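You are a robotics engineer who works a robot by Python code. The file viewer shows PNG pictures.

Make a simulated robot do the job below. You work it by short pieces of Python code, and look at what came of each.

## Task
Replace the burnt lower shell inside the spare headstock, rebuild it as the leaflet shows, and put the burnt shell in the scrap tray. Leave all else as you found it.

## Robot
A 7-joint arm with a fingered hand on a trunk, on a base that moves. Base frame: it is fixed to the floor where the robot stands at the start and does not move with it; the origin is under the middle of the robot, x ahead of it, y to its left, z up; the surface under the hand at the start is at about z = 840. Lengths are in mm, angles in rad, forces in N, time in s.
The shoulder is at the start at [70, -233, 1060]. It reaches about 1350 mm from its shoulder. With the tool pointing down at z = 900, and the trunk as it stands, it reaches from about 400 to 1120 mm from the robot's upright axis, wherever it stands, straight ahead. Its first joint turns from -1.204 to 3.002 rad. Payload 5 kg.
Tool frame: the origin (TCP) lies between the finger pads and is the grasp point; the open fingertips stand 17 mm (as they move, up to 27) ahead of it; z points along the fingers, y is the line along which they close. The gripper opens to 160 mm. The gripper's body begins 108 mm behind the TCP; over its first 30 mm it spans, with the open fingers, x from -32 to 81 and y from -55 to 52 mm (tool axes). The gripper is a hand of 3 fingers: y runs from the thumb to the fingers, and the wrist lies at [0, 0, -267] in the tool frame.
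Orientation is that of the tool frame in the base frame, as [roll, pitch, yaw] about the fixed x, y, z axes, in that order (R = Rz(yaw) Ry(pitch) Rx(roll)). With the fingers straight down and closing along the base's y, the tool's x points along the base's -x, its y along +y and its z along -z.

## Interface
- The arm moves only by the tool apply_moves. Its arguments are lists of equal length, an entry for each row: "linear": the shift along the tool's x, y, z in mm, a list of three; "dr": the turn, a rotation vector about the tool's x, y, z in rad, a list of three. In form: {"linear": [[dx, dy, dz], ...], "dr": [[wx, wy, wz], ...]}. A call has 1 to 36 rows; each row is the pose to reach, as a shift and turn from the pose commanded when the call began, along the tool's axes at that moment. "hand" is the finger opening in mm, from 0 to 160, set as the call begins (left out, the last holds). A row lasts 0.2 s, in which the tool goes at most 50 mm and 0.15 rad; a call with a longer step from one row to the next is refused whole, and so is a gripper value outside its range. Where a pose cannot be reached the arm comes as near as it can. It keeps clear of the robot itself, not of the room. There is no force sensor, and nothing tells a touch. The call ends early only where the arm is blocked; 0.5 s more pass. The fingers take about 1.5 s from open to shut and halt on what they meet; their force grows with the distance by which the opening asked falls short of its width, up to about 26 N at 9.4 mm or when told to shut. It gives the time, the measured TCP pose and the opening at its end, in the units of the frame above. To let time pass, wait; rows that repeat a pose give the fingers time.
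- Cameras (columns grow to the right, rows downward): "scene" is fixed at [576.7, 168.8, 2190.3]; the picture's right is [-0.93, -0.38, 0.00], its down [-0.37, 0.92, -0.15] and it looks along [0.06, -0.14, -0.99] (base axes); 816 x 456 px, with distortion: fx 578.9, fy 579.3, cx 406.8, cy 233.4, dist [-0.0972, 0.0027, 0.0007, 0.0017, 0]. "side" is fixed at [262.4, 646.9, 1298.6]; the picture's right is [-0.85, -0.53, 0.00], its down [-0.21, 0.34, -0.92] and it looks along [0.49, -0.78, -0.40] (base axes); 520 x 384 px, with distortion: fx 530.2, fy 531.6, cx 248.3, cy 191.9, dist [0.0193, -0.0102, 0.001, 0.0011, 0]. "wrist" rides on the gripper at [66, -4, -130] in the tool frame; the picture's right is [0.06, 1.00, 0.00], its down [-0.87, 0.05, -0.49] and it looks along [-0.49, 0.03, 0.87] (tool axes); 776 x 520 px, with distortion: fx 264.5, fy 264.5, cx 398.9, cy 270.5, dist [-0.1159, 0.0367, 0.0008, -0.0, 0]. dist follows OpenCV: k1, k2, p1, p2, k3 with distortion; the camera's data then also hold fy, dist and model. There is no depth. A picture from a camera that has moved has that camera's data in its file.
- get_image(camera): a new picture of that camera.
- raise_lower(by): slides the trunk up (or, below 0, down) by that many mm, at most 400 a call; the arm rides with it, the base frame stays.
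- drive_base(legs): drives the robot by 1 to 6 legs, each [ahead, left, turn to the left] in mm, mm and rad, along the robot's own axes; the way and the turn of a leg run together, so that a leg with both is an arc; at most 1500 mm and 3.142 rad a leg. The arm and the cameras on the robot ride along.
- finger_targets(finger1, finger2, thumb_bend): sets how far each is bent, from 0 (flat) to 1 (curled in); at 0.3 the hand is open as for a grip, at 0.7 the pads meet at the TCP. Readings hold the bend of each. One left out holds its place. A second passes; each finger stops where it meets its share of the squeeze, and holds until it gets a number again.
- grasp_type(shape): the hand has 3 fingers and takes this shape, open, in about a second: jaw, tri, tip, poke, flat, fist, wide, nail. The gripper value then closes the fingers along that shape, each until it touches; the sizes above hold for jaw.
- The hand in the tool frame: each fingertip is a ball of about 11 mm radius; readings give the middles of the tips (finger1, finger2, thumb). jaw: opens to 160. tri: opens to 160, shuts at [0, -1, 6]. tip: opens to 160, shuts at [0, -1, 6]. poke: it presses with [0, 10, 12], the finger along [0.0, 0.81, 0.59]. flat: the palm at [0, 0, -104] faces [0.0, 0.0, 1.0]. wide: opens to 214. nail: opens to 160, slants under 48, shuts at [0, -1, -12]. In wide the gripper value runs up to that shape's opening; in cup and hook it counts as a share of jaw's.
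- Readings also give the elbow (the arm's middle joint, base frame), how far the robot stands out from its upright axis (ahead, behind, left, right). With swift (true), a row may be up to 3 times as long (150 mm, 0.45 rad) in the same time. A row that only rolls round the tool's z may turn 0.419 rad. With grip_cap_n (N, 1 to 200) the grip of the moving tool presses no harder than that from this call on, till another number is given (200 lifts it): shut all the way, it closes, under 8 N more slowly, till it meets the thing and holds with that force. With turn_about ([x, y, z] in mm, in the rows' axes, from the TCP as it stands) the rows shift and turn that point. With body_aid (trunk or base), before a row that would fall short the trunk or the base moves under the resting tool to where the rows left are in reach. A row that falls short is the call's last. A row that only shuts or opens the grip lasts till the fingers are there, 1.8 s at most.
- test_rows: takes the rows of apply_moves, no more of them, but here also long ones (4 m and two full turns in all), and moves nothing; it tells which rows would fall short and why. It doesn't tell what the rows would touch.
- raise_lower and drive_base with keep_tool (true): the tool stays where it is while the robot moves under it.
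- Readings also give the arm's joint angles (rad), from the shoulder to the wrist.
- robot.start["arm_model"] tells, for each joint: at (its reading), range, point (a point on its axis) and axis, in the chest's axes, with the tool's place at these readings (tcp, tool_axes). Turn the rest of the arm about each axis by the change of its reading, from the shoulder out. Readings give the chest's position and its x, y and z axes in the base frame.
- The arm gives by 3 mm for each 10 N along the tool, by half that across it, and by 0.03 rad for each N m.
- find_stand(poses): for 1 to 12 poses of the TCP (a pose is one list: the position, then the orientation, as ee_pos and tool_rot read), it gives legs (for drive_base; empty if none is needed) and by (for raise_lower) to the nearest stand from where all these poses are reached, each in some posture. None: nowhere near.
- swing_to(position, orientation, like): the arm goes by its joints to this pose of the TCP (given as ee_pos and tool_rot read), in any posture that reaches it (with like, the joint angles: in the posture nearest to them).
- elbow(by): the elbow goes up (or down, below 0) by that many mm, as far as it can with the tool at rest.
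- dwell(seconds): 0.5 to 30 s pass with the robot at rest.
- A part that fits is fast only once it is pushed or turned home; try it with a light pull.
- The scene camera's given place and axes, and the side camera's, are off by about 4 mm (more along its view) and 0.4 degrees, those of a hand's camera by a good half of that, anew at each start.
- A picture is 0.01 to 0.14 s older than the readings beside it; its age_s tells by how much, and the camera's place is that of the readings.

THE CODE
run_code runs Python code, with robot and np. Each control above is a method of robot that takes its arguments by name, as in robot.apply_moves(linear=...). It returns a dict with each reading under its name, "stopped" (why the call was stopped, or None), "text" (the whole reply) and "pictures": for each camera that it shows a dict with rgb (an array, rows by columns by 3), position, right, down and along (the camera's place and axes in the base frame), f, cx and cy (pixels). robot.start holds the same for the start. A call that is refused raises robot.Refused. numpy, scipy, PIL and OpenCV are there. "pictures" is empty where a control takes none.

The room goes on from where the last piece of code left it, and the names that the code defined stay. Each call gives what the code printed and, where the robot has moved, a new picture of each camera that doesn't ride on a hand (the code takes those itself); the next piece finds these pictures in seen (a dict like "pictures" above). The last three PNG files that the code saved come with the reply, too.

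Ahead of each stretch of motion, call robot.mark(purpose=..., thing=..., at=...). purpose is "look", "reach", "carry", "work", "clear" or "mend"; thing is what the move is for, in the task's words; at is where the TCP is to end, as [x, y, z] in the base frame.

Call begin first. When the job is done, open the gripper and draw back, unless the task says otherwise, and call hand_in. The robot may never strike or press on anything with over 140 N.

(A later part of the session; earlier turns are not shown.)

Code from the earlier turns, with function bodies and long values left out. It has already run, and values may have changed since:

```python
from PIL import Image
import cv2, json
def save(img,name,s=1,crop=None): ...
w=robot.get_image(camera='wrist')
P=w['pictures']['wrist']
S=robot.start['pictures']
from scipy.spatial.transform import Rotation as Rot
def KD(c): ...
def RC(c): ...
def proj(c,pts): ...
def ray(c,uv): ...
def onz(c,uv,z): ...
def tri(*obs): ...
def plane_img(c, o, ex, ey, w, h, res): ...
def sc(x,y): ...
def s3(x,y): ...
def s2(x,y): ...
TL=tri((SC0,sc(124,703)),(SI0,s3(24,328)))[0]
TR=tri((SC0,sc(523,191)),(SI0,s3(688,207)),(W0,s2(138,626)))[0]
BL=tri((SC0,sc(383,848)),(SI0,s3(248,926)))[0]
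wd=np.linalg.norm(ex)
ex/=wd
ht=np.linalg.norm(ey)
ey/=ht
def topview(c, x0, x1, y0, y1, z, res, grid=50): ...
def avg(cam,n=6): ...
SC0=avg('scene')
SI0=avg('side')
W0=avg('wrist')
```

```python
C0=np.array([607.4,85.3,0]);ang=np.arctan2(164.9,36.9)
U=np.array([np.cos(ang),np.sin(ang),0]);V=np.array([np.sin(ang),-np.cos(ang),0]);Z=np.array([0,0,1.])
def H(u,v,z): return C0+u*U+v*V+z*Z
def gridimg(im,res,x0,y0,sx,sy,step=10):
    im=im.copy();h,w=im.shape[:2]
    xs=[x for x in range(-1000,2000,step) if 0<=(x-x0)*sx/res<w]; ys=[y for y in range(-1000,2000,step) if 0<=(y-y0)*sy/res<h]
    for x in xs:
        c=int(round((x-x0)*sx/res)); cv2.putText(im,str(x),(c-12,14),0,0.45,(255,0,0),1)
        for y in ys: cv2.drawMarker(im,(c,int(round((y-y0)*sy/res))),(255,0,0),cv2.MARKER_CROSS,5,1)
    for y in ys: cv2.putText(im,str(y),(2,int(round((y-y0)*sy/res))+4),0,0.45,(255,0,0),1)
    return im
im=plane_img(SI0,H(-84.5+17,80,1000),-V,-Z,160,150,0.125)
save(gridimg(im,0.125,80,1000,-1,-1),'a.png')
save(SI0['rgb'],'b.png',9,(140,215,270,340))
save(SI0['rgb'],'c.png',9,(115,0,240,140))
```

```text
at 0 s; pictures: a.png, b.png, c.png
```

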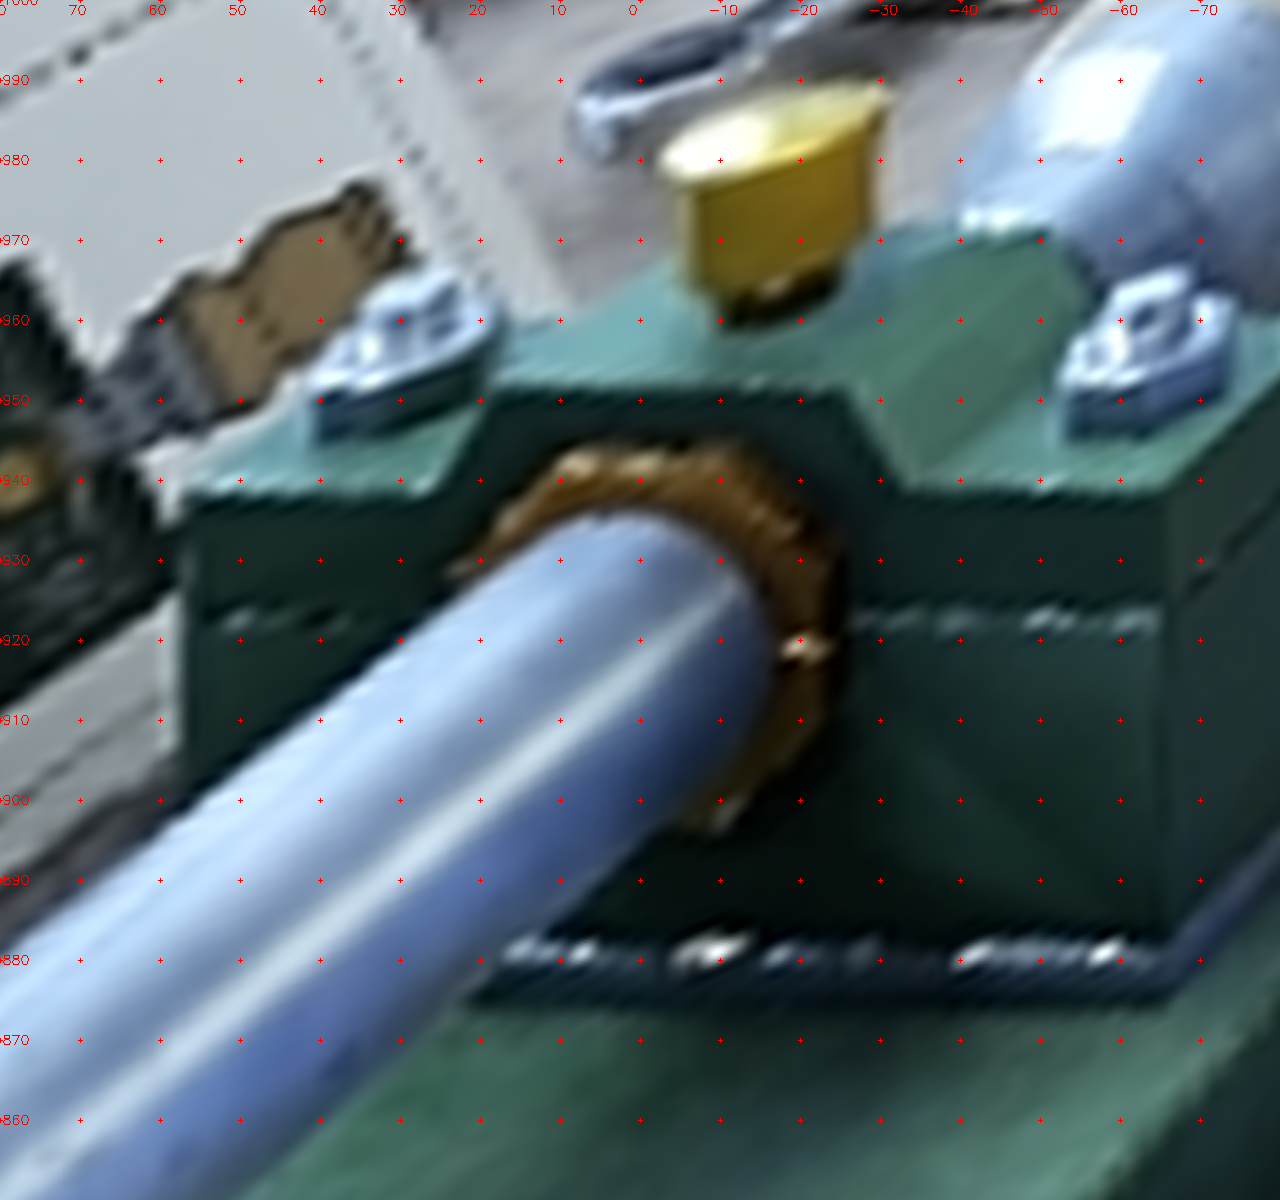

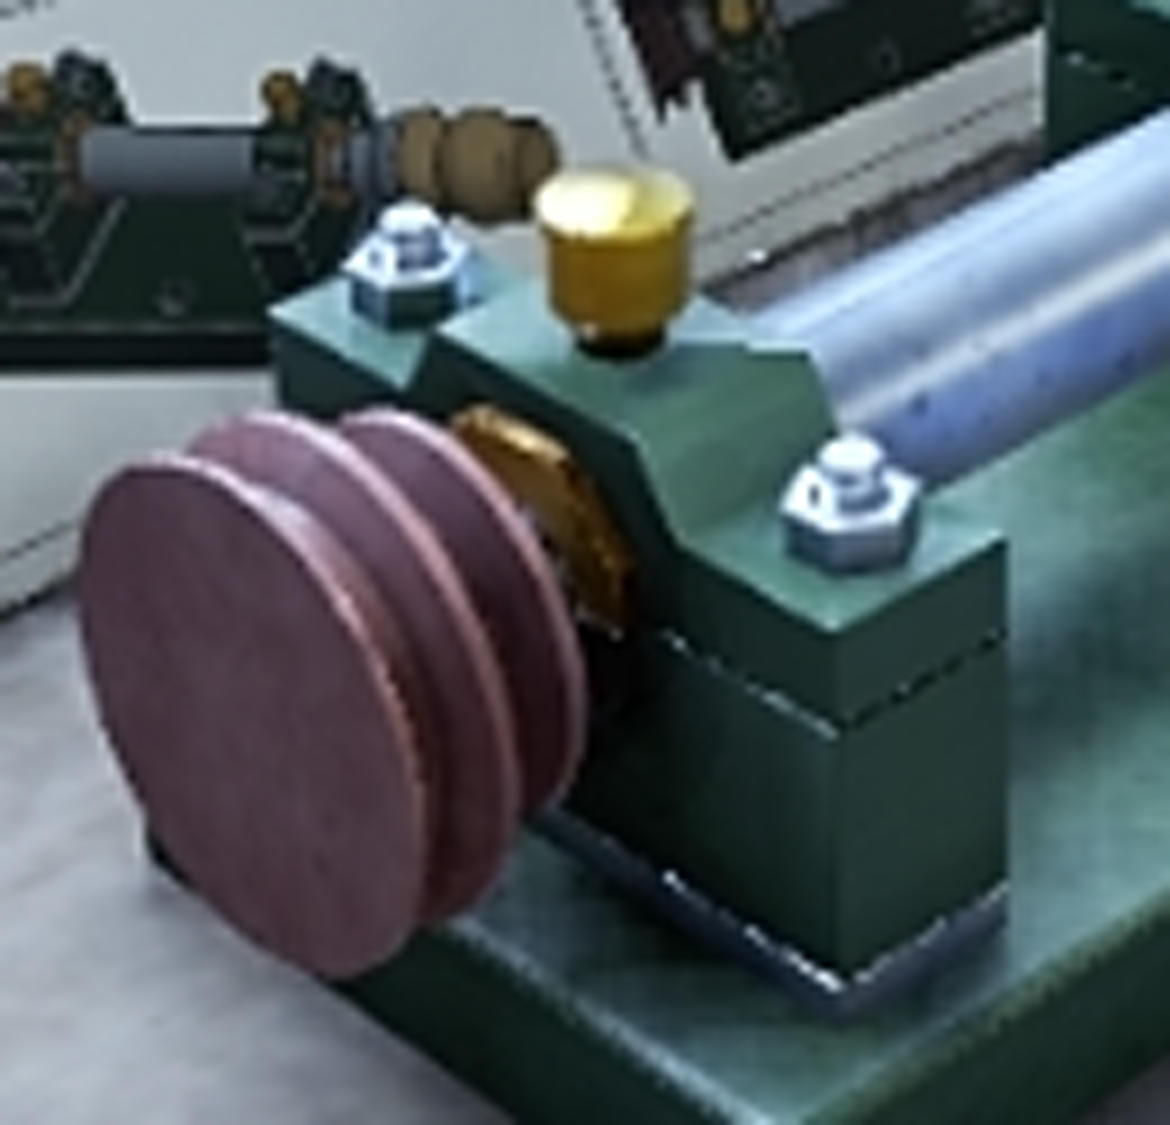

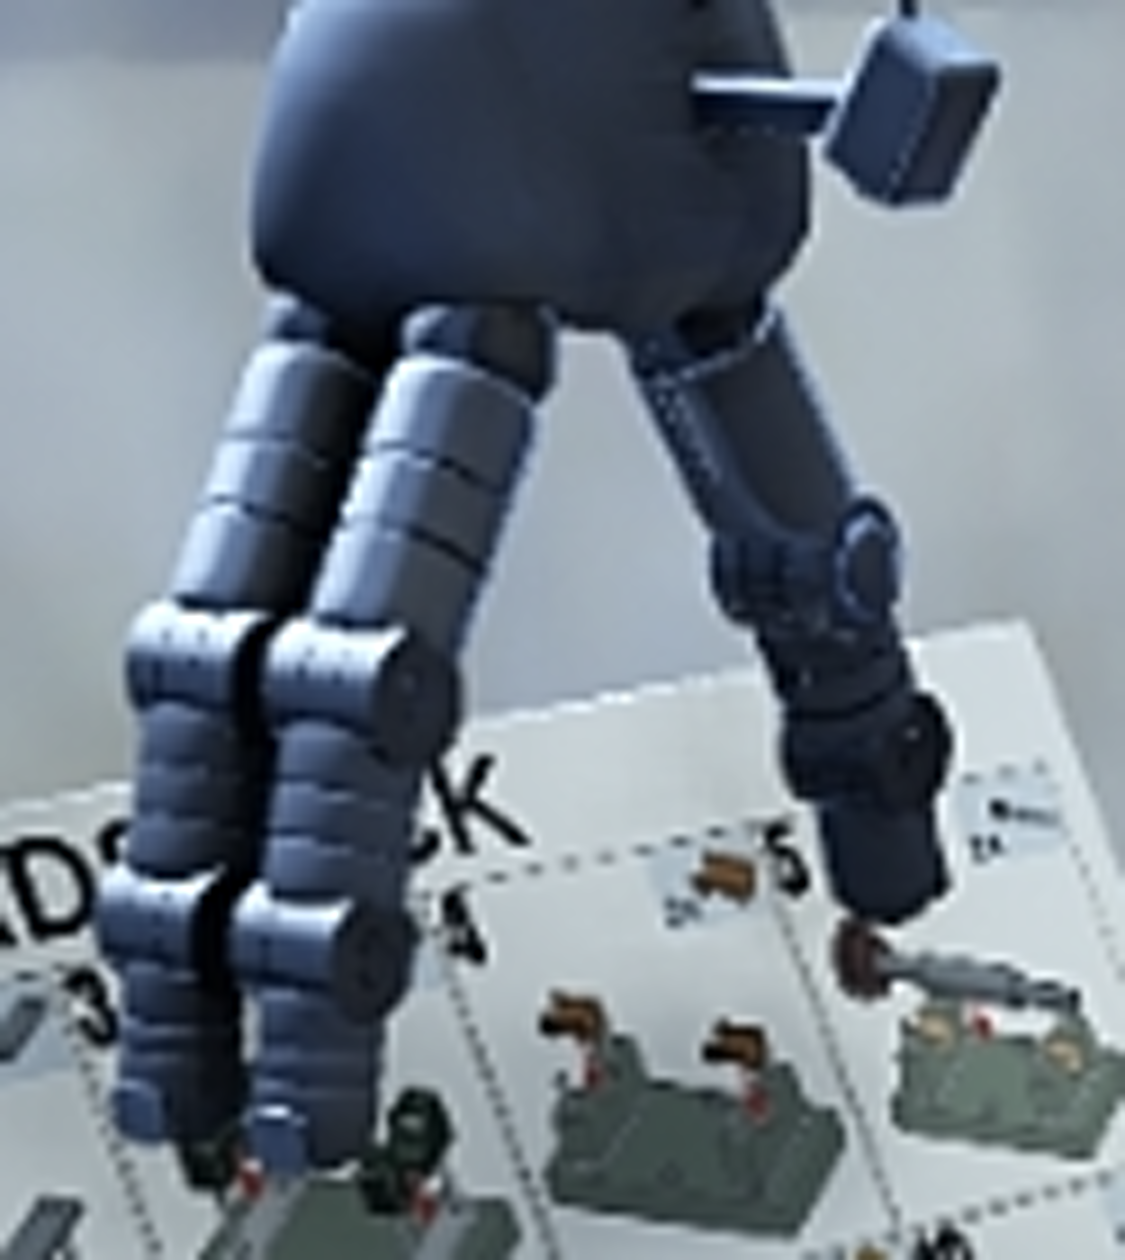

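```python
AM=robot.start['arm_model']
def Rrpy(r): return Rot.from_euler('xyz',r).as_matrix()
def Rdown(yaw_y):
    # fingers down, tool y pointing along heading yaw_y (rad, base frame)
    y=np.array([np.cos(yaw_y),np.sin(yaw_y),0]);z=np.array([0,0,-1.]);x=np.cross(y,z)
    return np.stack([x,y,z],1)
class St: pass
st=St(); st.p=np.array(robot.start['ee_pos']); st.R=Rrpy(robot.start['tool_rot']); st.last=robot.start; st.log=[]
def meas(r=None):
    r=r or st.last
    return np.array(r['ee_pos']),Rrpy(r['tool_rot'])
def toH(p):
    d=np.array(p)-C0; return np.array([d@U,d@V,p[2]])
def report(r):
    p,R=meas(r)
    print('t',r['t'],'pos',p,'H',toH(p),'err',p-st.p,'rot err',np.round(Rot.from_matrix(R@st.R.T).as_rotvec()*1000,1),'open',r['opening'],'stop',r['stopped'])
    print('   tips',r['fingertips'],'q',r['joint angles'])
def rows_of(poses):
    lin=[(st.R.T@(p-st.p)).tolist() for p,R in poses]
    dr=[Rot.from_matrix(st.R.T@R).as_rotvec().tolist() for p,R in poses]
    return lin,dr
def send(poses,quiet=False,**kw):
    r=None
    for i in range(0,len(poses),36):
        ch=poses[i:i+36]
        lin,dr=rows_of(ch)
        r=robot.apply_moves(linear=lin,dr=dr,**kw)
        st.last=r; st.p,st.R=np.array(ch[-1][0],float),ch[-1][1]
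        st.log.append((st.p.copy(),st.R.copy(),{k:v for k,v in r.items() if k!='pictures'}))
        if r['stopped']:
            print('STOPPED',r['text']); break
    if not quiet: report(r)
    return r
def path(wps,v=40,w=0.12,blend=25,acc=14,vend=None):
    """wps: list of (p,R[,vmax]); rounded corners, eased ends; returns rows"""
    pts=[(st.p,st.R,v)]+[(np.array(x[0],float),x[1],x[2] if len(x)>2 else v) for x in wps]
    # dense polyline in time-like parameter
    P=[];Q=[];VV=[]
    for a,b in zip(pts[:-1],pts[1:]):
        rv=Rot.from_matrix(a[1].T@b[1]).as_rotvec()
        L=max(np.linalg.norm(b[0]-a[0]),np.linalg.norm(rv)/w*b[2],1e-3)
        n=max(int(np.ceil(L/0.5)),1)
        for k in range(n):
            s=k/n; P.append(a[0]+(b[0]-a[0])*s); Q.append(Rot.from_matrix(a[1])*Rot.from_rotvec(rv*s)); VV.append(b[2])
    P.append(pts[-1][0]);Q.append(Rot.from_matrix(pts[-1][1]));VV.append(pts[-1][2])
    P=np.array(P);q=np.array([x.as_quat() for x in Q]);VV=np.array(VV,float);n=len(P)
    for i in range(1,n):
        if q[i]@q[i-1]<0:q[i]*=-1
    if blend and len(wps)>1:
        P2=P.copy();q2=q.copy()
        for i in range(n):
            h=min(int(blend*2),i,n-1-i)
            P2[i]=P[i-h:i+h+1].mean(0);q2[i]=q[i-h:i+h+1].mean(0)
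        P,q=P2,q2
    ds=0.5
    sp=VV.copy();sp[0]=min(sp[0],acc*.4);sp[-1]=min(sp[-1],vend or acc*.3)
    for i in range(1,n): sp[i]=min(sp[i],np.sqrt(sp[i-1]**2+2*acc*ds))
    for i in range(n-2,-1,-1): sp[i]=min(sp[i],np.sqrt(sp[i+1]**2+2*acc*ds))
    T=np.concatenate([[0],np.cumsum(ds*2/(sp[1:]+sp[:-1]))])
    N=max(int(np.ceil(T[-1])),1)
    out=[]
    for k in range(1,N+1):
        f=np.interp(T[-1]*k/N,T,np.arange(n));i=min(int(f),n-2);s=f-i
        out.append((P[i]*(1-s)+P[i+1]*s,Rot.from_quat(q[i]*(1-s)+q[i+1]*s).as_matrix()))
    return out
def go(wps,v=40,w=0.12,blend=25,acc=14,**kw): return send(path(wps,v,w,blend,acc),**kw)
def test(poses):
    lin,dr=rows_of(poses); r=robot.test_rows(linear=lin,dr=dr); return r['text']
def fk(q):
    R=np.eye(3);t=np.zeros(3);els=[]
    for i in range(7):
        a=np.array(AM['axis'][i]);a=a/np.linalg.norm(a);p=np.array(AM['point'][i])
        els.append(R@p+t)
        Ri=Rot.from_rotvec(a*(q[i]-AM['at'][i])).as_matrix()
        t=R@(p-Ri@p)+t;R=R@Ri
    return R@np.array(AM['tcp'])+t,R@np.array(AM['tool_axes']).T,els
RU=Rdown(ang)
for nm,p in [('nutPn',H(84.5,-48,950)),('nutPf',H(84.5,48,950)),('nutCn',H(-84.5,-48,950)),('peg',[580,-470,870]),('cradle',[900,375,900]),('ribs',[650,560,880]),('tray',[870,-330,880]),('shell',[502,-221,860])]:
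    print(nm,test([(np.array(p,float),RU)]))
```

```text
nutPn every row is in reach
fingertips at the last pose, as now bent (base frame): [[584.0, 272.0, 944.0], [613.0, 265.0, 944.0], [558.0, 91.0, 946.0]]
nutPf every row is in reach
fingertips at the last pose, as now bent (base frame): [[677.0, 251.0, 944.0], [707.0, 244.0, 944.0], [652.0, 70.0, 946.0]]
nutCn every row is in reach
fingertips at the last pose, as now bent (base frame): [[547.0, 107.0, 944.0], [576.0, 100.0, 944.0], [521.0, -74.0, 946.0]]
peg every row is in reach
fingertips at the last pose, as now bent (base frame): [[584.0, -376.0, 864.0], [614.0, -383.0, 864.0], [559.0, -557.0, 866.0]]
cradle would fall short: row 1 (row 1: joint 2 at its end (1 is at the shoulder); short by 94.0 mm and 0.035 rad; no clear posture reaches the last pose from here; it does with the base 71.0 mm ahead and 71.0 to the left; it does with the tool turned by [0.262, -0.052, 0.0] rad about the base axes; with body_aid the robot looks for a place from which the rows are in reach)
fingertips at the last pose, as now bent (base frame): [[905.0, 468.0, 895.0], [934.0, 462.0, 895.0], [880.0, 287.0, 896.0]]
ribs would fall short: row 1 (row 1: the arm would meet the robot's body; short by 164.0 mm and 0.052 rad; no clear posture reaches the last pose from here; it does with the base 141.0 mm ahead and 141.0 to the left; it does with the tool turned by [0.436, 0.279, 0.0] rad about the base axes; with body_aid the robot looks for a place from which the rows are in reach)
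fingertips at the last pose, as now bent (base frame): [[655.0, 653.0, 874.0], [684.0, 647.0, 874.0], [630.0, 473.0, 876.0]]
tray every row is in reach
fingertips at the last pose, as now bent (base frame): [[874.0, -237.0, 874.0], [904.0, -243.0, 874.0], [849.0, -418.0, 876.0]]
shell every row is in reach
fingertips at the last pose, as now bent (base frame): [[507.0, -127.0, 854.0], [536.0, -134.0, 854.0], [481.0, -308.0, 856.0]]
at 0 s; pictures: scene, side
```

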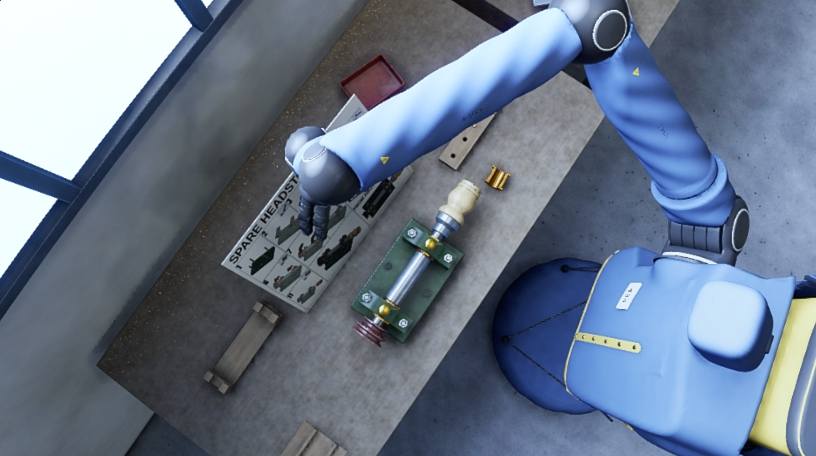

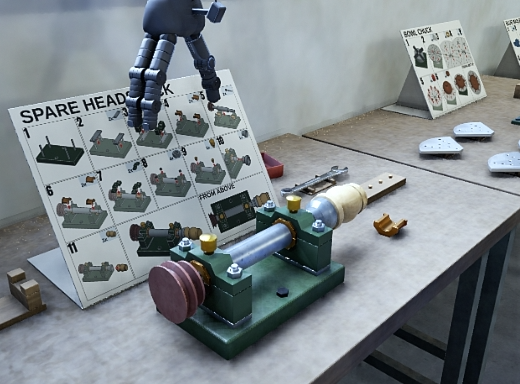

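```python
def rpy(R): return Rot.from_matrix(R).as_euler('xyz').tolist()
keys={'nutPn':H(84.5,-48,950),'nutPf':H(84.5,48,950),'nutCn':H(-84.5,-48,950),'peg':[575,-480,870],'cradle':[900,375,900],'cradleUp':[900,375,1020],'ribs':[645,600,880],'tray':[870,-330,900],'shell':[502,-221,860],'span':[715,-330,870]}
r=robot.find_stand(poses=[list(map(float,p))+rpy(RU) for p in keys.values()])
print(r['text'])
from scipy.optimize import least_squares
lo=np.array(AM['range'])[:,0];hi=np.array(AM['range'])[:,1]
CH0=np.array(robot.start['chest position']);CA=np.array(robot.start['chest axes']).T
def ik(p,R,base=(0,0,0,0),q0=None,wm=0.3):
    Rb=Rot.from_euler('z',base[2]).as_matrix()
    pc=CA.T@(Rb.T@(np.array(p)-np.array([base[0],base[1],base[3]]))-CH0);Rc=CA.T@Rb.T@R
    mid=(lo+hi)/2
    def f(q):
        a,B,_=fk(q); return np.concatenate([(a-pc),300*Rot.from_matrix(B@Rc.T).as_rotvec(),wm*((q-mid)/((hi-lo)/2))**3])
    s=least_squares(f,np.clip(np.array(q0 if q0 is not None else AM['at']),lo+1e-3,hi-1e-3),bounds=(lo,hi),max_nfev=60)
    return s.x,np.linalg.norm(s.fun[:6])
for base in [(0,0,0,0),(0,0,0,250),(40,200,0,0),(40,200,0,200),(40,250,0,250),(0,0,0.4,200),(30,150,0.2,200)]:
    print(base)
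    for k,p in keys.items():
        q,e=ik(p,RU,base); print('  ',k,q,round(e,1),'margin',round(np.min(np.minimum(q-lo,hi-q)),2))
```

```text
legs: [[75.0, 225.0, 0.0]]
by: 0.0
(0, 0, 0, 0)
   nutPn [ 2.29  0.08 -1.85  1.89 -1.12  0.61  2.07] 0.0 margin 0.35
   nutPf [ 2.25  0.08 -1.93  1.71 -1.18  0.63  1.85] 0.0 margin 0.29
   nutCn [ 2.33  0.37 -1.87  2.18 -1.15  0.57  2.04] 0.0 margin 0.32
   peg [ 2.56  1.15 -2.42  2.13 -1.47  0.35  1.05] 0.0 margin 0.0
   cradle [ 2.05 -0.4  -2.24  0.8  -1.07  0.88  1.56] 42.3 margin 0.0
   cradleUp [ 2.27 -0.4  -2.48  0.88 -0.54  1.18  1.97] 51.1 margin 0.0
   ribs [ 1.94 -0.4  -1.66  1.16 -1.22  0.37  1.89] 101.1 margin 0.0
   tray [ 2.2   0.57 -2.28  1.46 -1.29  0.55  0.99] 0.0 margin 0.17
   shell [ 2.32  0.82 -2.06  2.45 -1.25  0.38  1.78] 0.0 margin 0.07
   span [ 2.29  0.79 -2.25  1.91 -1.28  0.41  1.23] 0.0 margin 0.18
(0, 0, 0, 250)
   nutPn [ 1.94  0.01 -1.98  1.92 -1.07  0.21  2.11] 0.0 margin 0.39
   nutPf [ 1.92  0.05 -2.02  1.75 -1.08  0.27  1.91] 0.0 margin 0.38
   nutCn [ 1.97  0.29 -2.04  2.21 -1.07  0.11  2.08] 0.0 margin 0.3
   peg [ 1.81  1.26 -2.05  2.09 -1.31 -0.06  1.02] 0.0 margin 0.15
   cradle [ 1.61 -0.4  -1.91  0.6  -1.3   0.3   1.27] 36.7 margin 0.0
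   cradleUp [ 1.8  -0.4  -2.01  0.67 -1.3   0.52  1.35] 35.8 margin 0.0
   ribs [ 1.43 -0.4  -1.58  1.09 -1.29 -0.14  1.67] 102.7 margin 0.0
   tray [ 1.82  0.64 -2.14  1.46 -1.18  0.24  1.03] 0.0 margin 0.29
   shell [ 1.81  0.79 -2.14  2.38 -1.17 -0.16  1.72] 0.0 margin 0.14
   span [ 1.82  0.85 -2.11  1.88 -1.19  0.05  1.22] 0.0 margin 0.28
(40, 200, 0, 0)
   nutPn [ 2.31  0.45 -1.84  2.22 -1.21  0.56  2.  ] 0.0 margin 0.26
   nutPf [ 2.34  0.42 -2.01  2.03 -1.18  0.58  1.79] 0.0 margin 0.29
   nutCn [ 2.46  0.75 -2.    2.39 -1.25  0.58  1.81] 0.0 margin 0.12
   peg [ 2.61  1.31 -2.57  1.83 -1.47  0.24  0.64] 101.9 margin 0.0
   cradle [ 2.1  -0.1  -2.12  1.17 -1.22  0.72  1.47] 0.0 margin 0.25
   cradleUp [ 2.25 -0.17 -2.22  1.07 -1.25  0.95  1.38] 0.0 margin 0.21
   ribs [ 2.15 -0.33 -1.86  1.41 -1.17  0.62  2.  ] 0.0 margin 0.08
   tray [ 2.28  0.78 -2.41  1.41 -1.35  0.52  0.7 ] 0.0 margin 0.11
   shell [ 2.7   1.22 -2.45  2.44 -1.47  0.37  1.3 ] 0.0 margin 0.0
   span [ 2.44  1.05 -2.41  1.84 -1.42  0.36  0.86] 0.0 margin 0.05
(40, 200, 0, 200)
   nutPn [ 2.06  0.37 -2.03  2.27 -1.08  0.19  2.06] 0.0 margin 0.24
   nutPf [ 2.05  0.41 -2.07  2.08 -1.1   0.24  1.84] 0.0 margin 0.37
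   nutCn [ 2.09  0.73 -2.08  2.45 -1.19  0.13  1.86] 0.0 margin 0.06
   peg [ 2.34  1.52 -2.44  1.9  -1.47  0.    0.58] 0.0 margin 0.0
   cradle [ 1.85 -0.08 -2.1   1.2  -1.14  0.45  1.52] 0.0 margin 0.32
   cradleUp [ 2.02 -0.09 -2.14  1.22 -1.14  0.63  1.54] 0.0 margin 0.31
   ribs [ 1.84 -0.35 -1.92  1.4  -1.17  0.32  2.  ] 0.0 margin 0.05
   tray [ 1.93  0.88 -2.2   1.44 -1.26  0.27  0.74] 0.0 margin 0.21
   shell [ 1.92  1.33 -2.09  2.41 -1.39 -0.07  1.27] 0.0 margin 0.08
   span [ 1.95  1.15 -2.15  1.84 -1.31  0.09  0.87] 0.0 margin 0.15
(40, 250, 0, 250)
   nutPn [ 1.98  0.46 -2.07  2.3  -1.1   0.08  1.98] 0.0 margin 0.22
   nutPf [ 1.97  0.5  -2.1   2.1  -1.12  0.14  1.77] 0.0 margin 0.35
   nutCn [ 2.    0.84 -2.12  2.44 -1.21  0.02  1.74] 0.0 margin 0.08
   peg [ 1.23  1.55 -1.4   1.78 -1.41 -0.04  0.45] 0.0 margin 0.05
   cradle [ 1.78  0.01 -2.09  1.26 -1.13  0.36  1.49] 0.0 margin 0.33
   cradleUp [ 1.96 -0.   -2.13  1.3  -1.13  0.52  1.53] 0.0 margin 0.33
   ribs [ 1.76 -0.27 -1.95  1.5  -1.16  0.21  2.  ] 0.0 margin 0.13
   tray [ 1.83  0.92 -2.14  1.35 -1.24  0.23  0.64] 0.0 margin 0.22
   shell [ 1.63  1.42 -1.88  2.31 -1.38 -0.16  1.09] 0.0 margin 0.09
   span [ 1.81  1.2  -2.06  1.75 -1.29  0.04  0.75] 0.0 margin 0.18
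(0, 0, 0.4, 200)
   nutPn [ 2.05  0.45 -2.06  2.16 -1.11  0.21  2.27] 0.0 margin 0.35
   nutPf [ 2.04  0.52 -2.11  2.01 -1.14  0.25  2.06] 0.0 margin 0.33
   nutCn [ 2.08  0.76 -2.08  2.45 -1.21  0.13  2.23] 0.0 margin 0.07
   peg [ 0.96  1.91 -1.22  2.24 -1.26  0.01  0.99] 0.0 margin 0.2
   cradle [ 1.79  0.07 -2.15  0.99 -1.21  0.49  1.57] 0.0 margin 0.26
   cradleUp [ 1.96  0.04 -2.24  1.01 -1.22  0.67  1.58] 0.0 margin 0.25
   ribs [ 1.79 -0.28 -2.07  1.01 -1.19  0.47  1.95] 0.0 margin 0.12
   tray [ 2.03  1.24 -2.18  1.69 -1.39  0.12  1.03] 0.0 margin 0.08
   shell [ 2.3   1.31 -2.57  2.51 -1.26 -0.07  1.72] 27.3 margin 0.0
   span [ 1.93  1.47 -2.02  2.07 -1.47 -0.02  1.21] 0.0 margin 0.0
(30, 150, 0.2, 200)
   nutPn [ 2.07  0.49 -2.06  2.31 -1.11  0.17  2.17] 0.0 margin 0.2
   nutPf [ 2.06  0.55 -2.1   2.13 -1.13  0.22  1.94] 0.0 margin 0.33
   nutCn [ 2.4   0.67 -2.51  2.51 -0.88  0.12  2.  ] 0.6 margin 0.0
   peg [ 0.82  1.82 -1.07  2.03 -1.29  0.05  0.69] 0.0 margin 0.18
   cradle [ 1.85  0.09 -2.13  1.26 -1.14  0.43  1.6 ] 0.0 margin 0.32
   cradleUp [ 2.03  0.07 -2.18  1.27 -1.15  0.6   1.61] 0.0 margin 0.32
   ribs [ 1.82 -0.22 -1.96  1.39 -1.17  0.32  2.04] 0.0 margin 0.18
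   tray [ 2.    1.14 -2.2   1.56 -1.34  0.18  0.81] 0.0 margin 0.13
   shell [ 2.07  1.52 -2.21  2.51 -1.47 -0.1   1.39] 0.0 margin 0.0
   span [ 1.89  1.41 -2.    1.94 -1.45  0.01  0.94] 0.0 margin 0.02
at 0 s; pictures: scene, side
```

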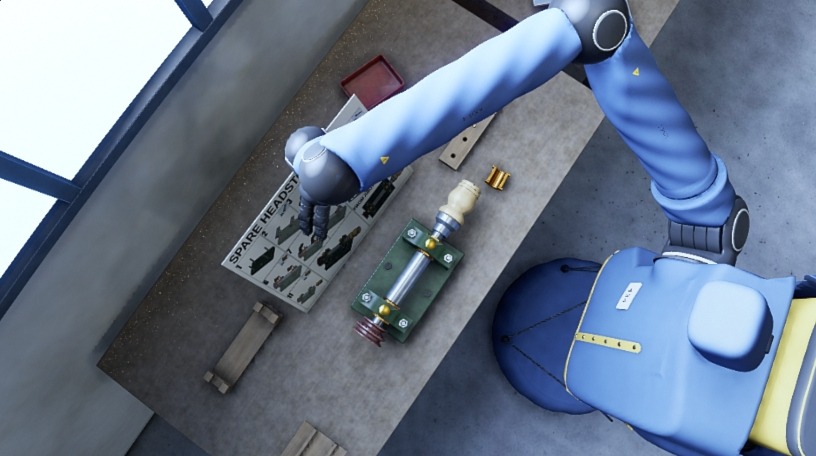

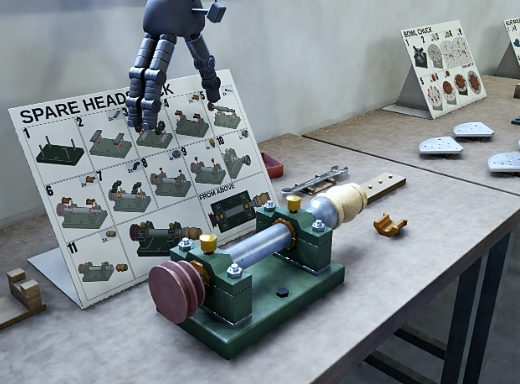

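```python
def un(x,y,s,x0=0,y0=0): return (x0+(x+.5)/s-.5,y0+(y+.5)/s-.5)
for z in (855,860):
    print(z,[onz(SI0,un(x,y,8,260,150),z) for x,y in [(882,286),(963,247),(1043,205)]],[onz(SC0,sc(x,y),z) for x,y in [(820,377),(854,327),(882,288)]])
keys['peg']=[575,-440,870];keys['ribs']=[650,580,880]
best=[]
for base in [(bx,by,bt,bz) for bx in(-60,-10,40) for by,bt in((150,0),(200,0),(250,0),(250,-0.15),(130,0.12),(320,-0.2)) for bz in (200,320)]:
    ms=[]
    for k in ['nutCn','peg','cradle','ribs','tray','shell']:
        q,e=ik(keys[k],RU,base,q0=[1.9,0.5,-2.05,1.9,-1.2,0.2,1.5]); ms.append(np.min(np.minimum(q-lo,hi-q))-e/100)
    best.append((min(ms),base,np.round(ms,2)))
for b in sorted(best,key=lambda x:-x[0])[:12]: print(b)
```

```text
855 [array([ 595.78, -376.25,  855.  ]), array([ 586.66, -413.98,  855.  ]), array([ 578.1 , -455.43,  855.  ])] [array([ 620.78, -229.89,  855.  ]), array([ 610.77, -278.76,  855.  ]), array([ 601.78, -317.76,  855.  ])]
860 [array([ 592.02, -364.72,  860.  ]), array([ 583.  , -402.03,  860.  ]), array([ 574.54, -443.01,  860.  ])] [array([ 620.62, -228.4 ,  860.  ]), array([ 610.65, -277.08,  860.  ]), array([ 601.69, -315.94,  860.  ])]
(np.float64(0.15698889633171753), (-10, 250, 0, 320), array([0.23, 0.22, 0.26, 0.16, 0.27, 0.21]))
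(np.float64(0.14437373279129603), (-60, 250, 0, 320), array([0.29, 0.23, 0.25, 0.14, 0.26, 0.23]))
(np.float64(0.12115226573805392), (40, 250, 0, 320), array([0.12, 0.19, 0.3 , 0.16, 0.26, 0.21]))
(np.float64(0.10506208765014932), (40, 320, -0.2, 200), array([0.18, 0.11, 0.26, 0.11, 0.23, 0.14]))
(np.float64(0.08836356561325653), (-10, 320, -0.2, 200), array([0.29, 0.15, 0.19, 0.09, 0.23, 0.18]))
(np.float64(0.07896007831277076), (40, 130, 0.12, 320), array([0.09, 0.23, 0.26, 0.08, 0.25, 0.12]))
(np.float64(0.07797404814488111), (40, 320, -0.2, 320), array([0.23, 0.23, 0.22, 0.08, 0.28, 0.24]))
(np.float64(0.07307634819482911), (-10, 130, 0.12, 320), array([0.2 , 0.19, 0.28, 0.07, 0.26, 0.21]))
(np.float64(0.0727061733526203), (-60, 200, 0, 200), array([0.29, 0.07, 0.16, 0.08, 0.22, 0.15]))
(np.float64(0.07253167392516358), (40, 200, 0, 320), array([0.13, 0.2 , 0.22, 0.07, 0.27, 0.21]))
(np.float64(0.07195792465358569), (-10, 320, -0.2, 320), array([0.32, 0.25, 0.17, 0.07, 0.27, 0.26]))
(np.float64(0.06983468095324191), (-60, 320, -0.2, 200), array([0.31, 0.18, 0.07, 0.07, 0.2 , 0.21]))
at 0 s; pictures: none, as the robot has not moved
```

```python
off=np.array([-10,250,300.])
def tp(*ps): 
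    return test([(np.array(p,float)-off,RU) for p in ps]).split('\n')[0]
n1=H(84.5,-48,1000);n2=H(-84.5,-48,950)
print(tp(n1,n2,[570,-200,1020],[575,-443,920],[575,-443,865],[570,-200,1020],n2))
print(tp(n1,[650,580,980],[650,580,870],[660,640,870],n1))
print(tp(n1,[900,375,1030],[900,375,890],n1))
print(tp(n1,[502,-221,950],[502,-221,850],[700,-300,1000],[870,-330,950],[870,-330,860],[715,-330,870]))
```

```text
every row is in reach
every row is in reach
every row is in reach
every row is in reach
at 0 s; pictures: scene, side
```

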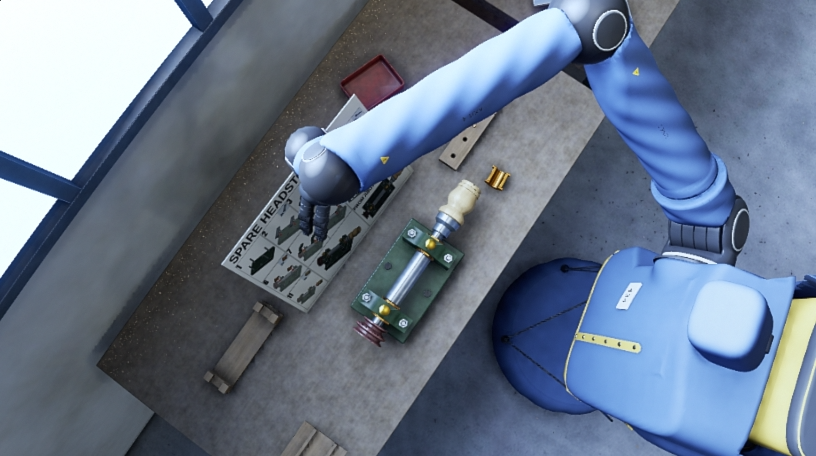

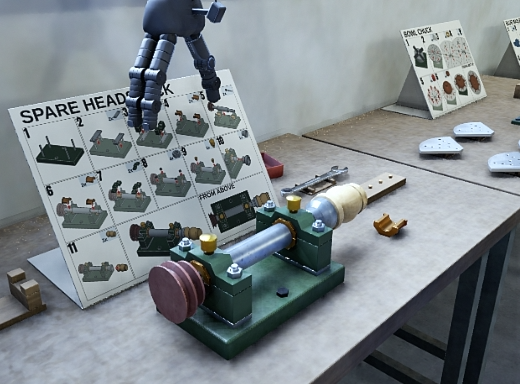

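```python
robot.mark(purpose='reach',thing='spare headstock',at=[790,243,1083])
r=robot.raise_lower(by=300,keep_tool=True);print(r['text'])
r=robot.drive_base(legs=[[-10,250,0]]);print(r['text'])
st.last=r;st.p,st.R=meas(r)
WP=[]
def wshot(name=None,s=2,n=3,crop=None):
    c=avg('wrist',n); c['tcp'],c['R']=meas(); c['tips']=st.last['fingertips']; WP.append(c)
    if name: save(c['rgb'],name,s,crop)
    print('wrist pic',len(WP)-1)
    return c
W0['tcp'],W0['R']=meas(robot.start);WP.append(W0)
c=wshot('w.png')
```

```text
t: 5.2
ee_pos: [800.7, -4.3, 1082.6]
tool_rot: [3.14, -0.002, 3.142]
opening: 160.1
shape: jaw
bend: [0.3, 0.3, 0.3]
fingertips: [[15.2, 89.9, 7.3], [-14.7, 90.0, 6.6], [-0.2, -91.9, 5.0]]
joint angles: [2.0, 0.279, -2.051, 1.641, -1.19, 0.384, 1.335]
elbow: [576.2, -357.0, 1572.5]
trunk travel left (down, up): [-750.0, 190.0]
robot x, y, heading: [-2.9, -6.1, -0.002]
stands out: [858.0, 280.0, 280.0, 450.0]
chest position: [7.9, -3.0, 1358.3]
chest axes: [[1.0, 0.0, -0.0052], [0.0, 1.0, 0.0024], [0.0052, -0.0024, 1.0]]
t: 7.2
ee_pos: [790.6, 238.6, 1082.2]
tool_rot: [3.139, -0.003, 3.141]
opening: 160.2
shape: jaw
bend: [0.3, 0.3, 0.3]
fingertips: [[14.6, 89.2, 6.2], [-14.8, 89.4, 6.2], [-0.2, -91.9, 5.0]]
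joint angles: [2.002, 0.283, -2.051, 1.642, -1.19, 0.384, 1.335]
elbow: [568.3, -109.0, 1574.9]
trunk travel left (down, up): [-749.0, 191.0]
robot x, y, heading: [-7.1, 249.0, -0.0]
stands out: [858.0, 280.0, 280.0, 454.0]
chest position: [-2.2, 243.5, 1358.4]
chest axes: [[1.0, -0.0011, -0.0053], [0.0011, 1.0, 0.004], [0.0053, -0.004, 1.0]]
wrist pic 1
at 7 s; pictures: scene, side, w.png
```

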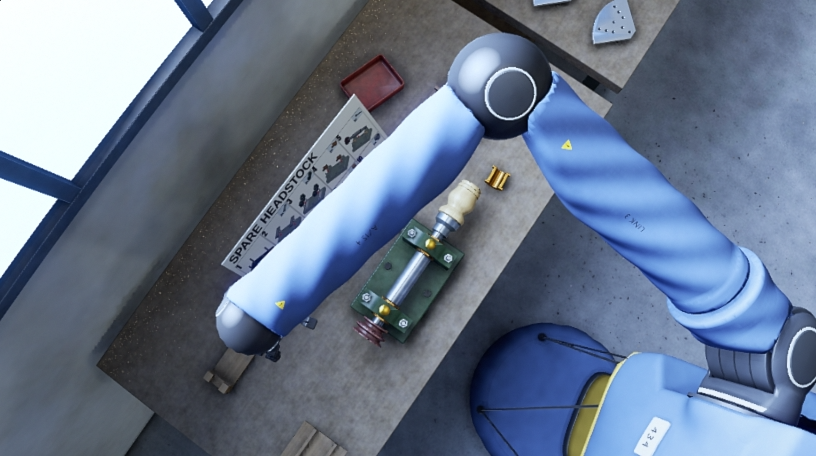

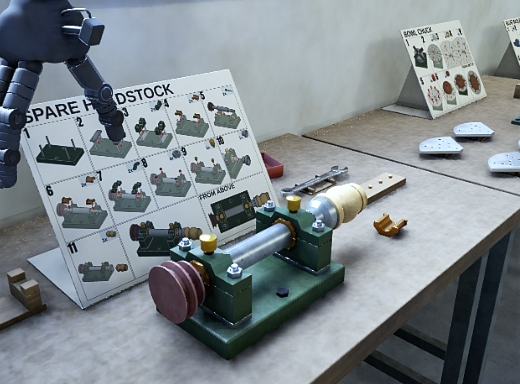

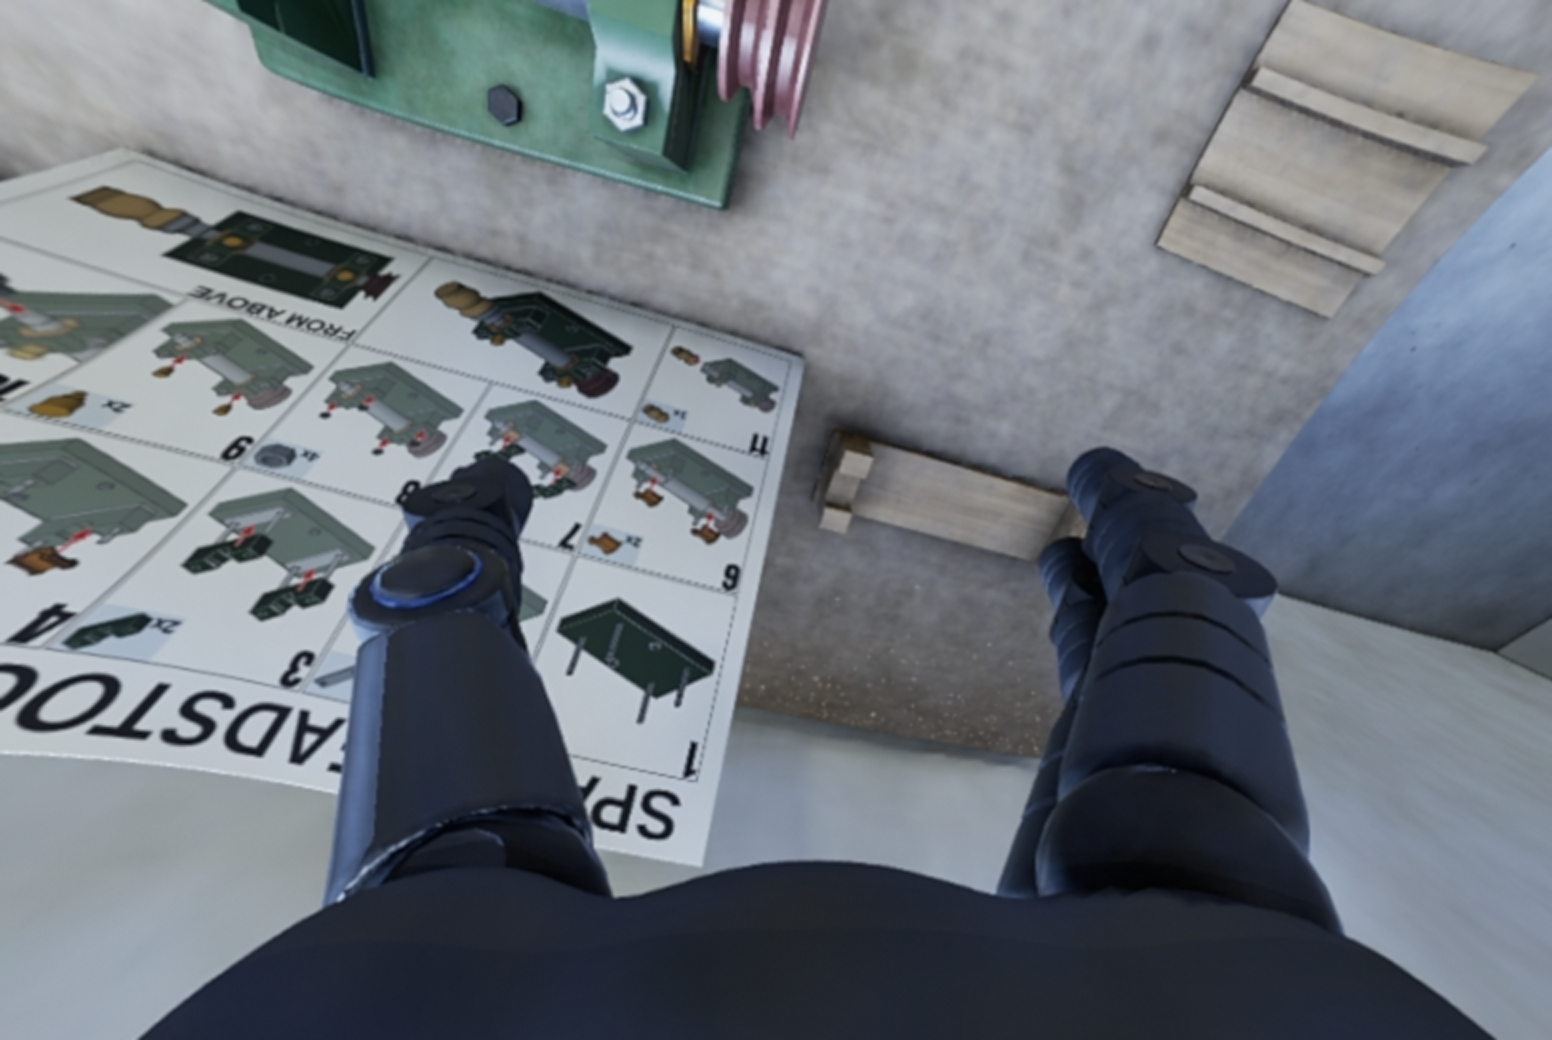

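```python
robot.mark(purpose='reach',thing='cap nut, pulley end, near side',at=H(84.5,-48,950).tolist())
r=robot.grasp_type(shape='nail');st.last=r;report(r)
go([(H(88,-20,1050),RU)],hand=60)
c=wshot('w.png')
```

```text
t 8.1 pos [ 792.4  240.7 1082.7] H [ 192.05  146.6  1082.7 ] err [1.8 2.1 0.5] rot err [-2.  0.  0.] open 160.2 stop None
   tips [[14.6, 89.2, 6.2], [-14.8, 89.4, 6.2], [-0.2, -91.9, 5.0]] q [2.0, 0.281, -2.051, 1.641, -1.19, 0.384, 1.335]
t 10.8 pos [ 604.1  179.4 1050.8] H [  91.11  -23.77 1050.8 ] err [-3.    3.86  0.8 ] rot err [-2.5  0.6 -5.4] open 60.6 stop None
   tips [[15.2, 39.5, -2.3], [-15.5, 40.3, -2.0], [0.6, -42.2, -3.8]] q [2.005, 0.476, -1.991, 2.149, -1.19, 0.204, 1.854]
wrist pic 2
at 11 s; pictures: scene, side, w.png
```

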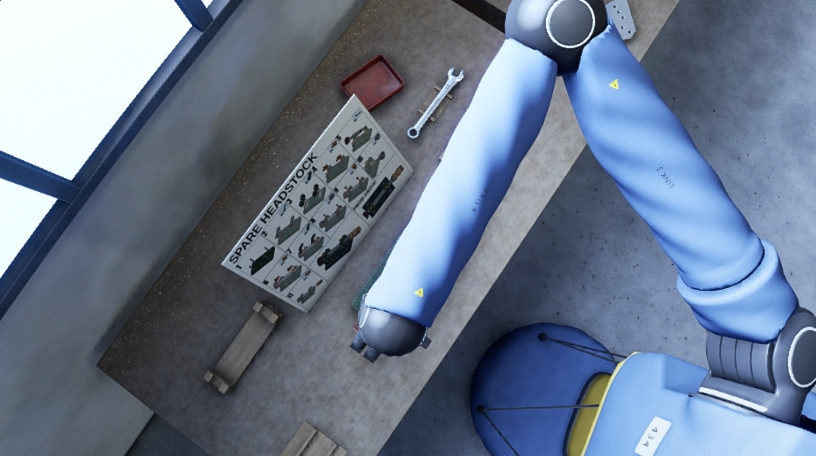

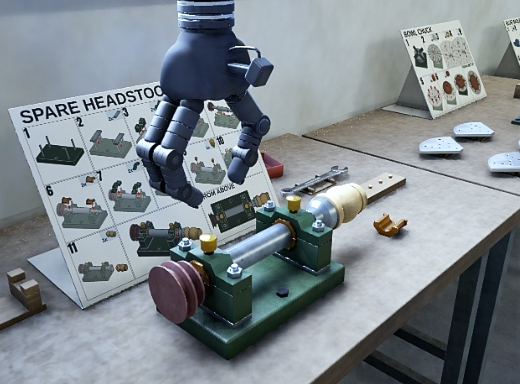

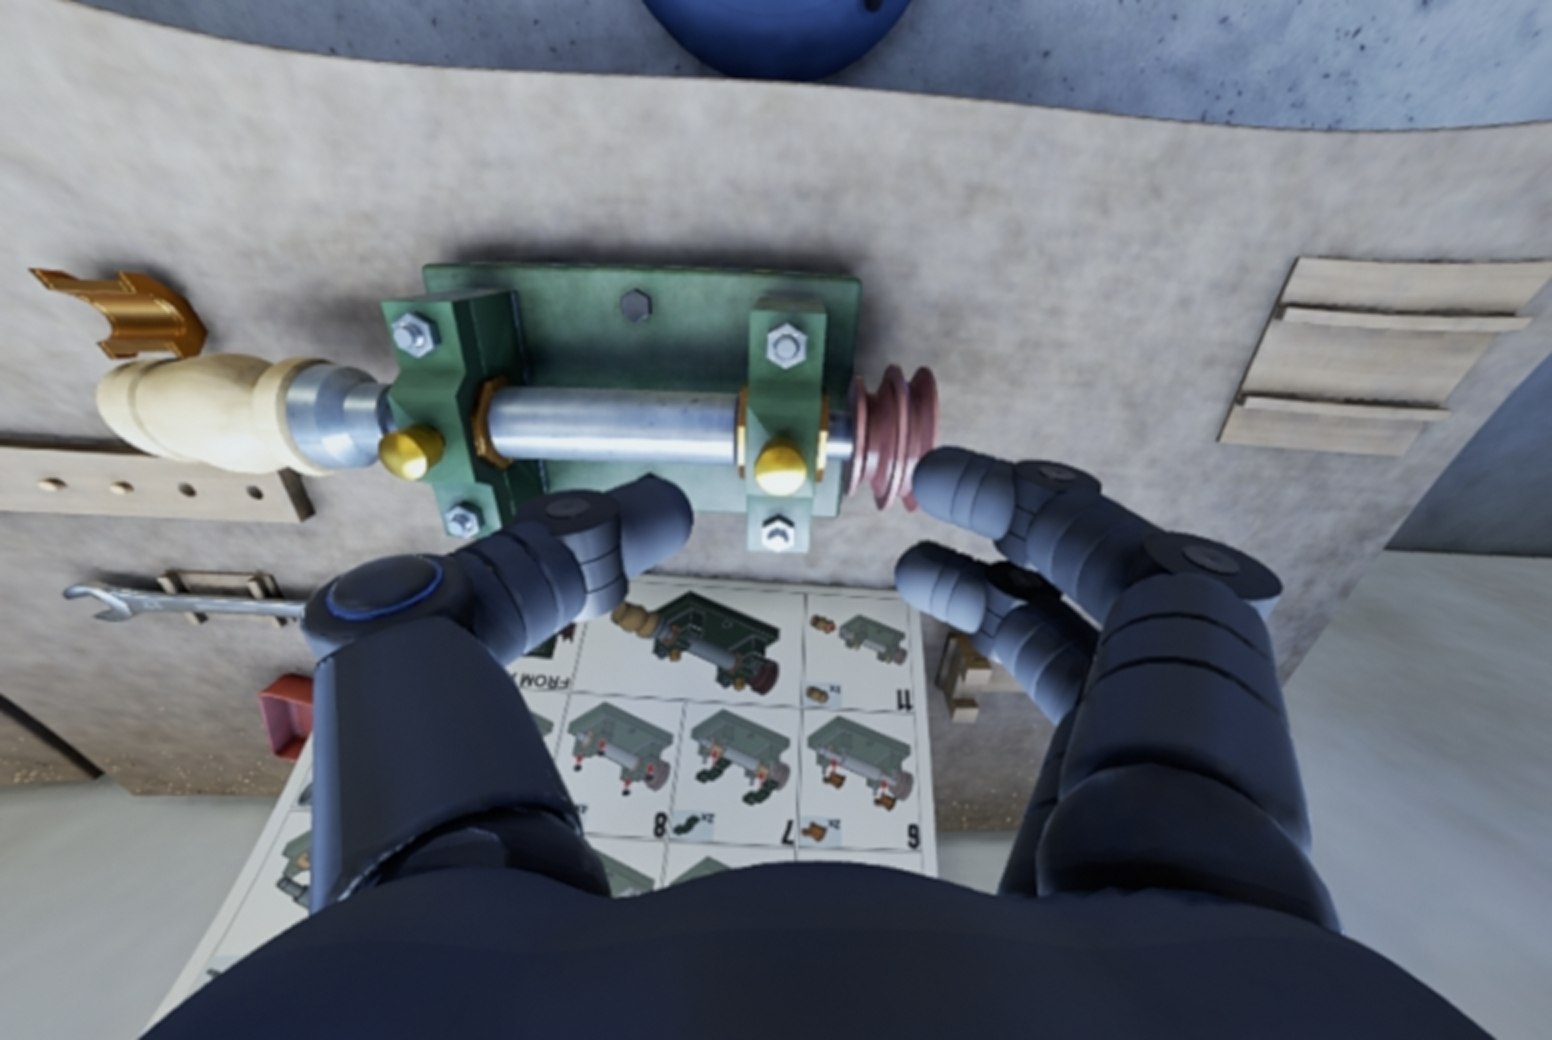

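```python
def hview(c,u0,u1,v0,v1,z,res,step=10):
    # right = +u ; down = +v  (as the wrist camera sees it)
    im=plane_img(c,H(u0,v0,z),U,V,u1-u0,v1-v0,res)
    return gridimg(im,res,u0,v0,1,1,step) if step else im
c=WP[2]
print(st.last['text'])
save(hview(c,30,160,-80,80,938,0.125),'a.png')
save(c['rgb'],'b.png',8,(350,135,480,290))
save(seen['side']['rgb'],'c.png',7,(120,60,290,230))
```

```text
t: 10.8
ee_pos: [604.1, 179.4, 1050.8]
tool_rot: [-3.139, 0.0, 2.916]
opening: 60.6
shape: nail
bend: [0.57, 0.57, 0.42]
fingertips: [[15.2, 39.5, -2.3], [-15.5, 40.3, -2.0], [0.6, -42.2, -3.8]]
joint angles: [2.005, 0.476, -1.991, 2.149, -1.19, 0.204, 1.854]
elbow: [535.3, -211.8, 1562.8]
joints allow a turn about the tool's z of: [1.047, -4.887]
trunk travel left (down, up): [-749.0, 191.0]
robot x, y, heading: [-7.1, 248.5, -0.0]
stands out: [662.0, 280.0, 280.0, 555.0]
chest position: [-3.4, 244.4, 1358.1]
chest axes: [[1.0, -0.0014, -0.0044], [0.0015, 1.0, 0.003], [0.0044, -0.003, 1.0]]
at 11 s; pictures: a.png, b.png, c.png
```

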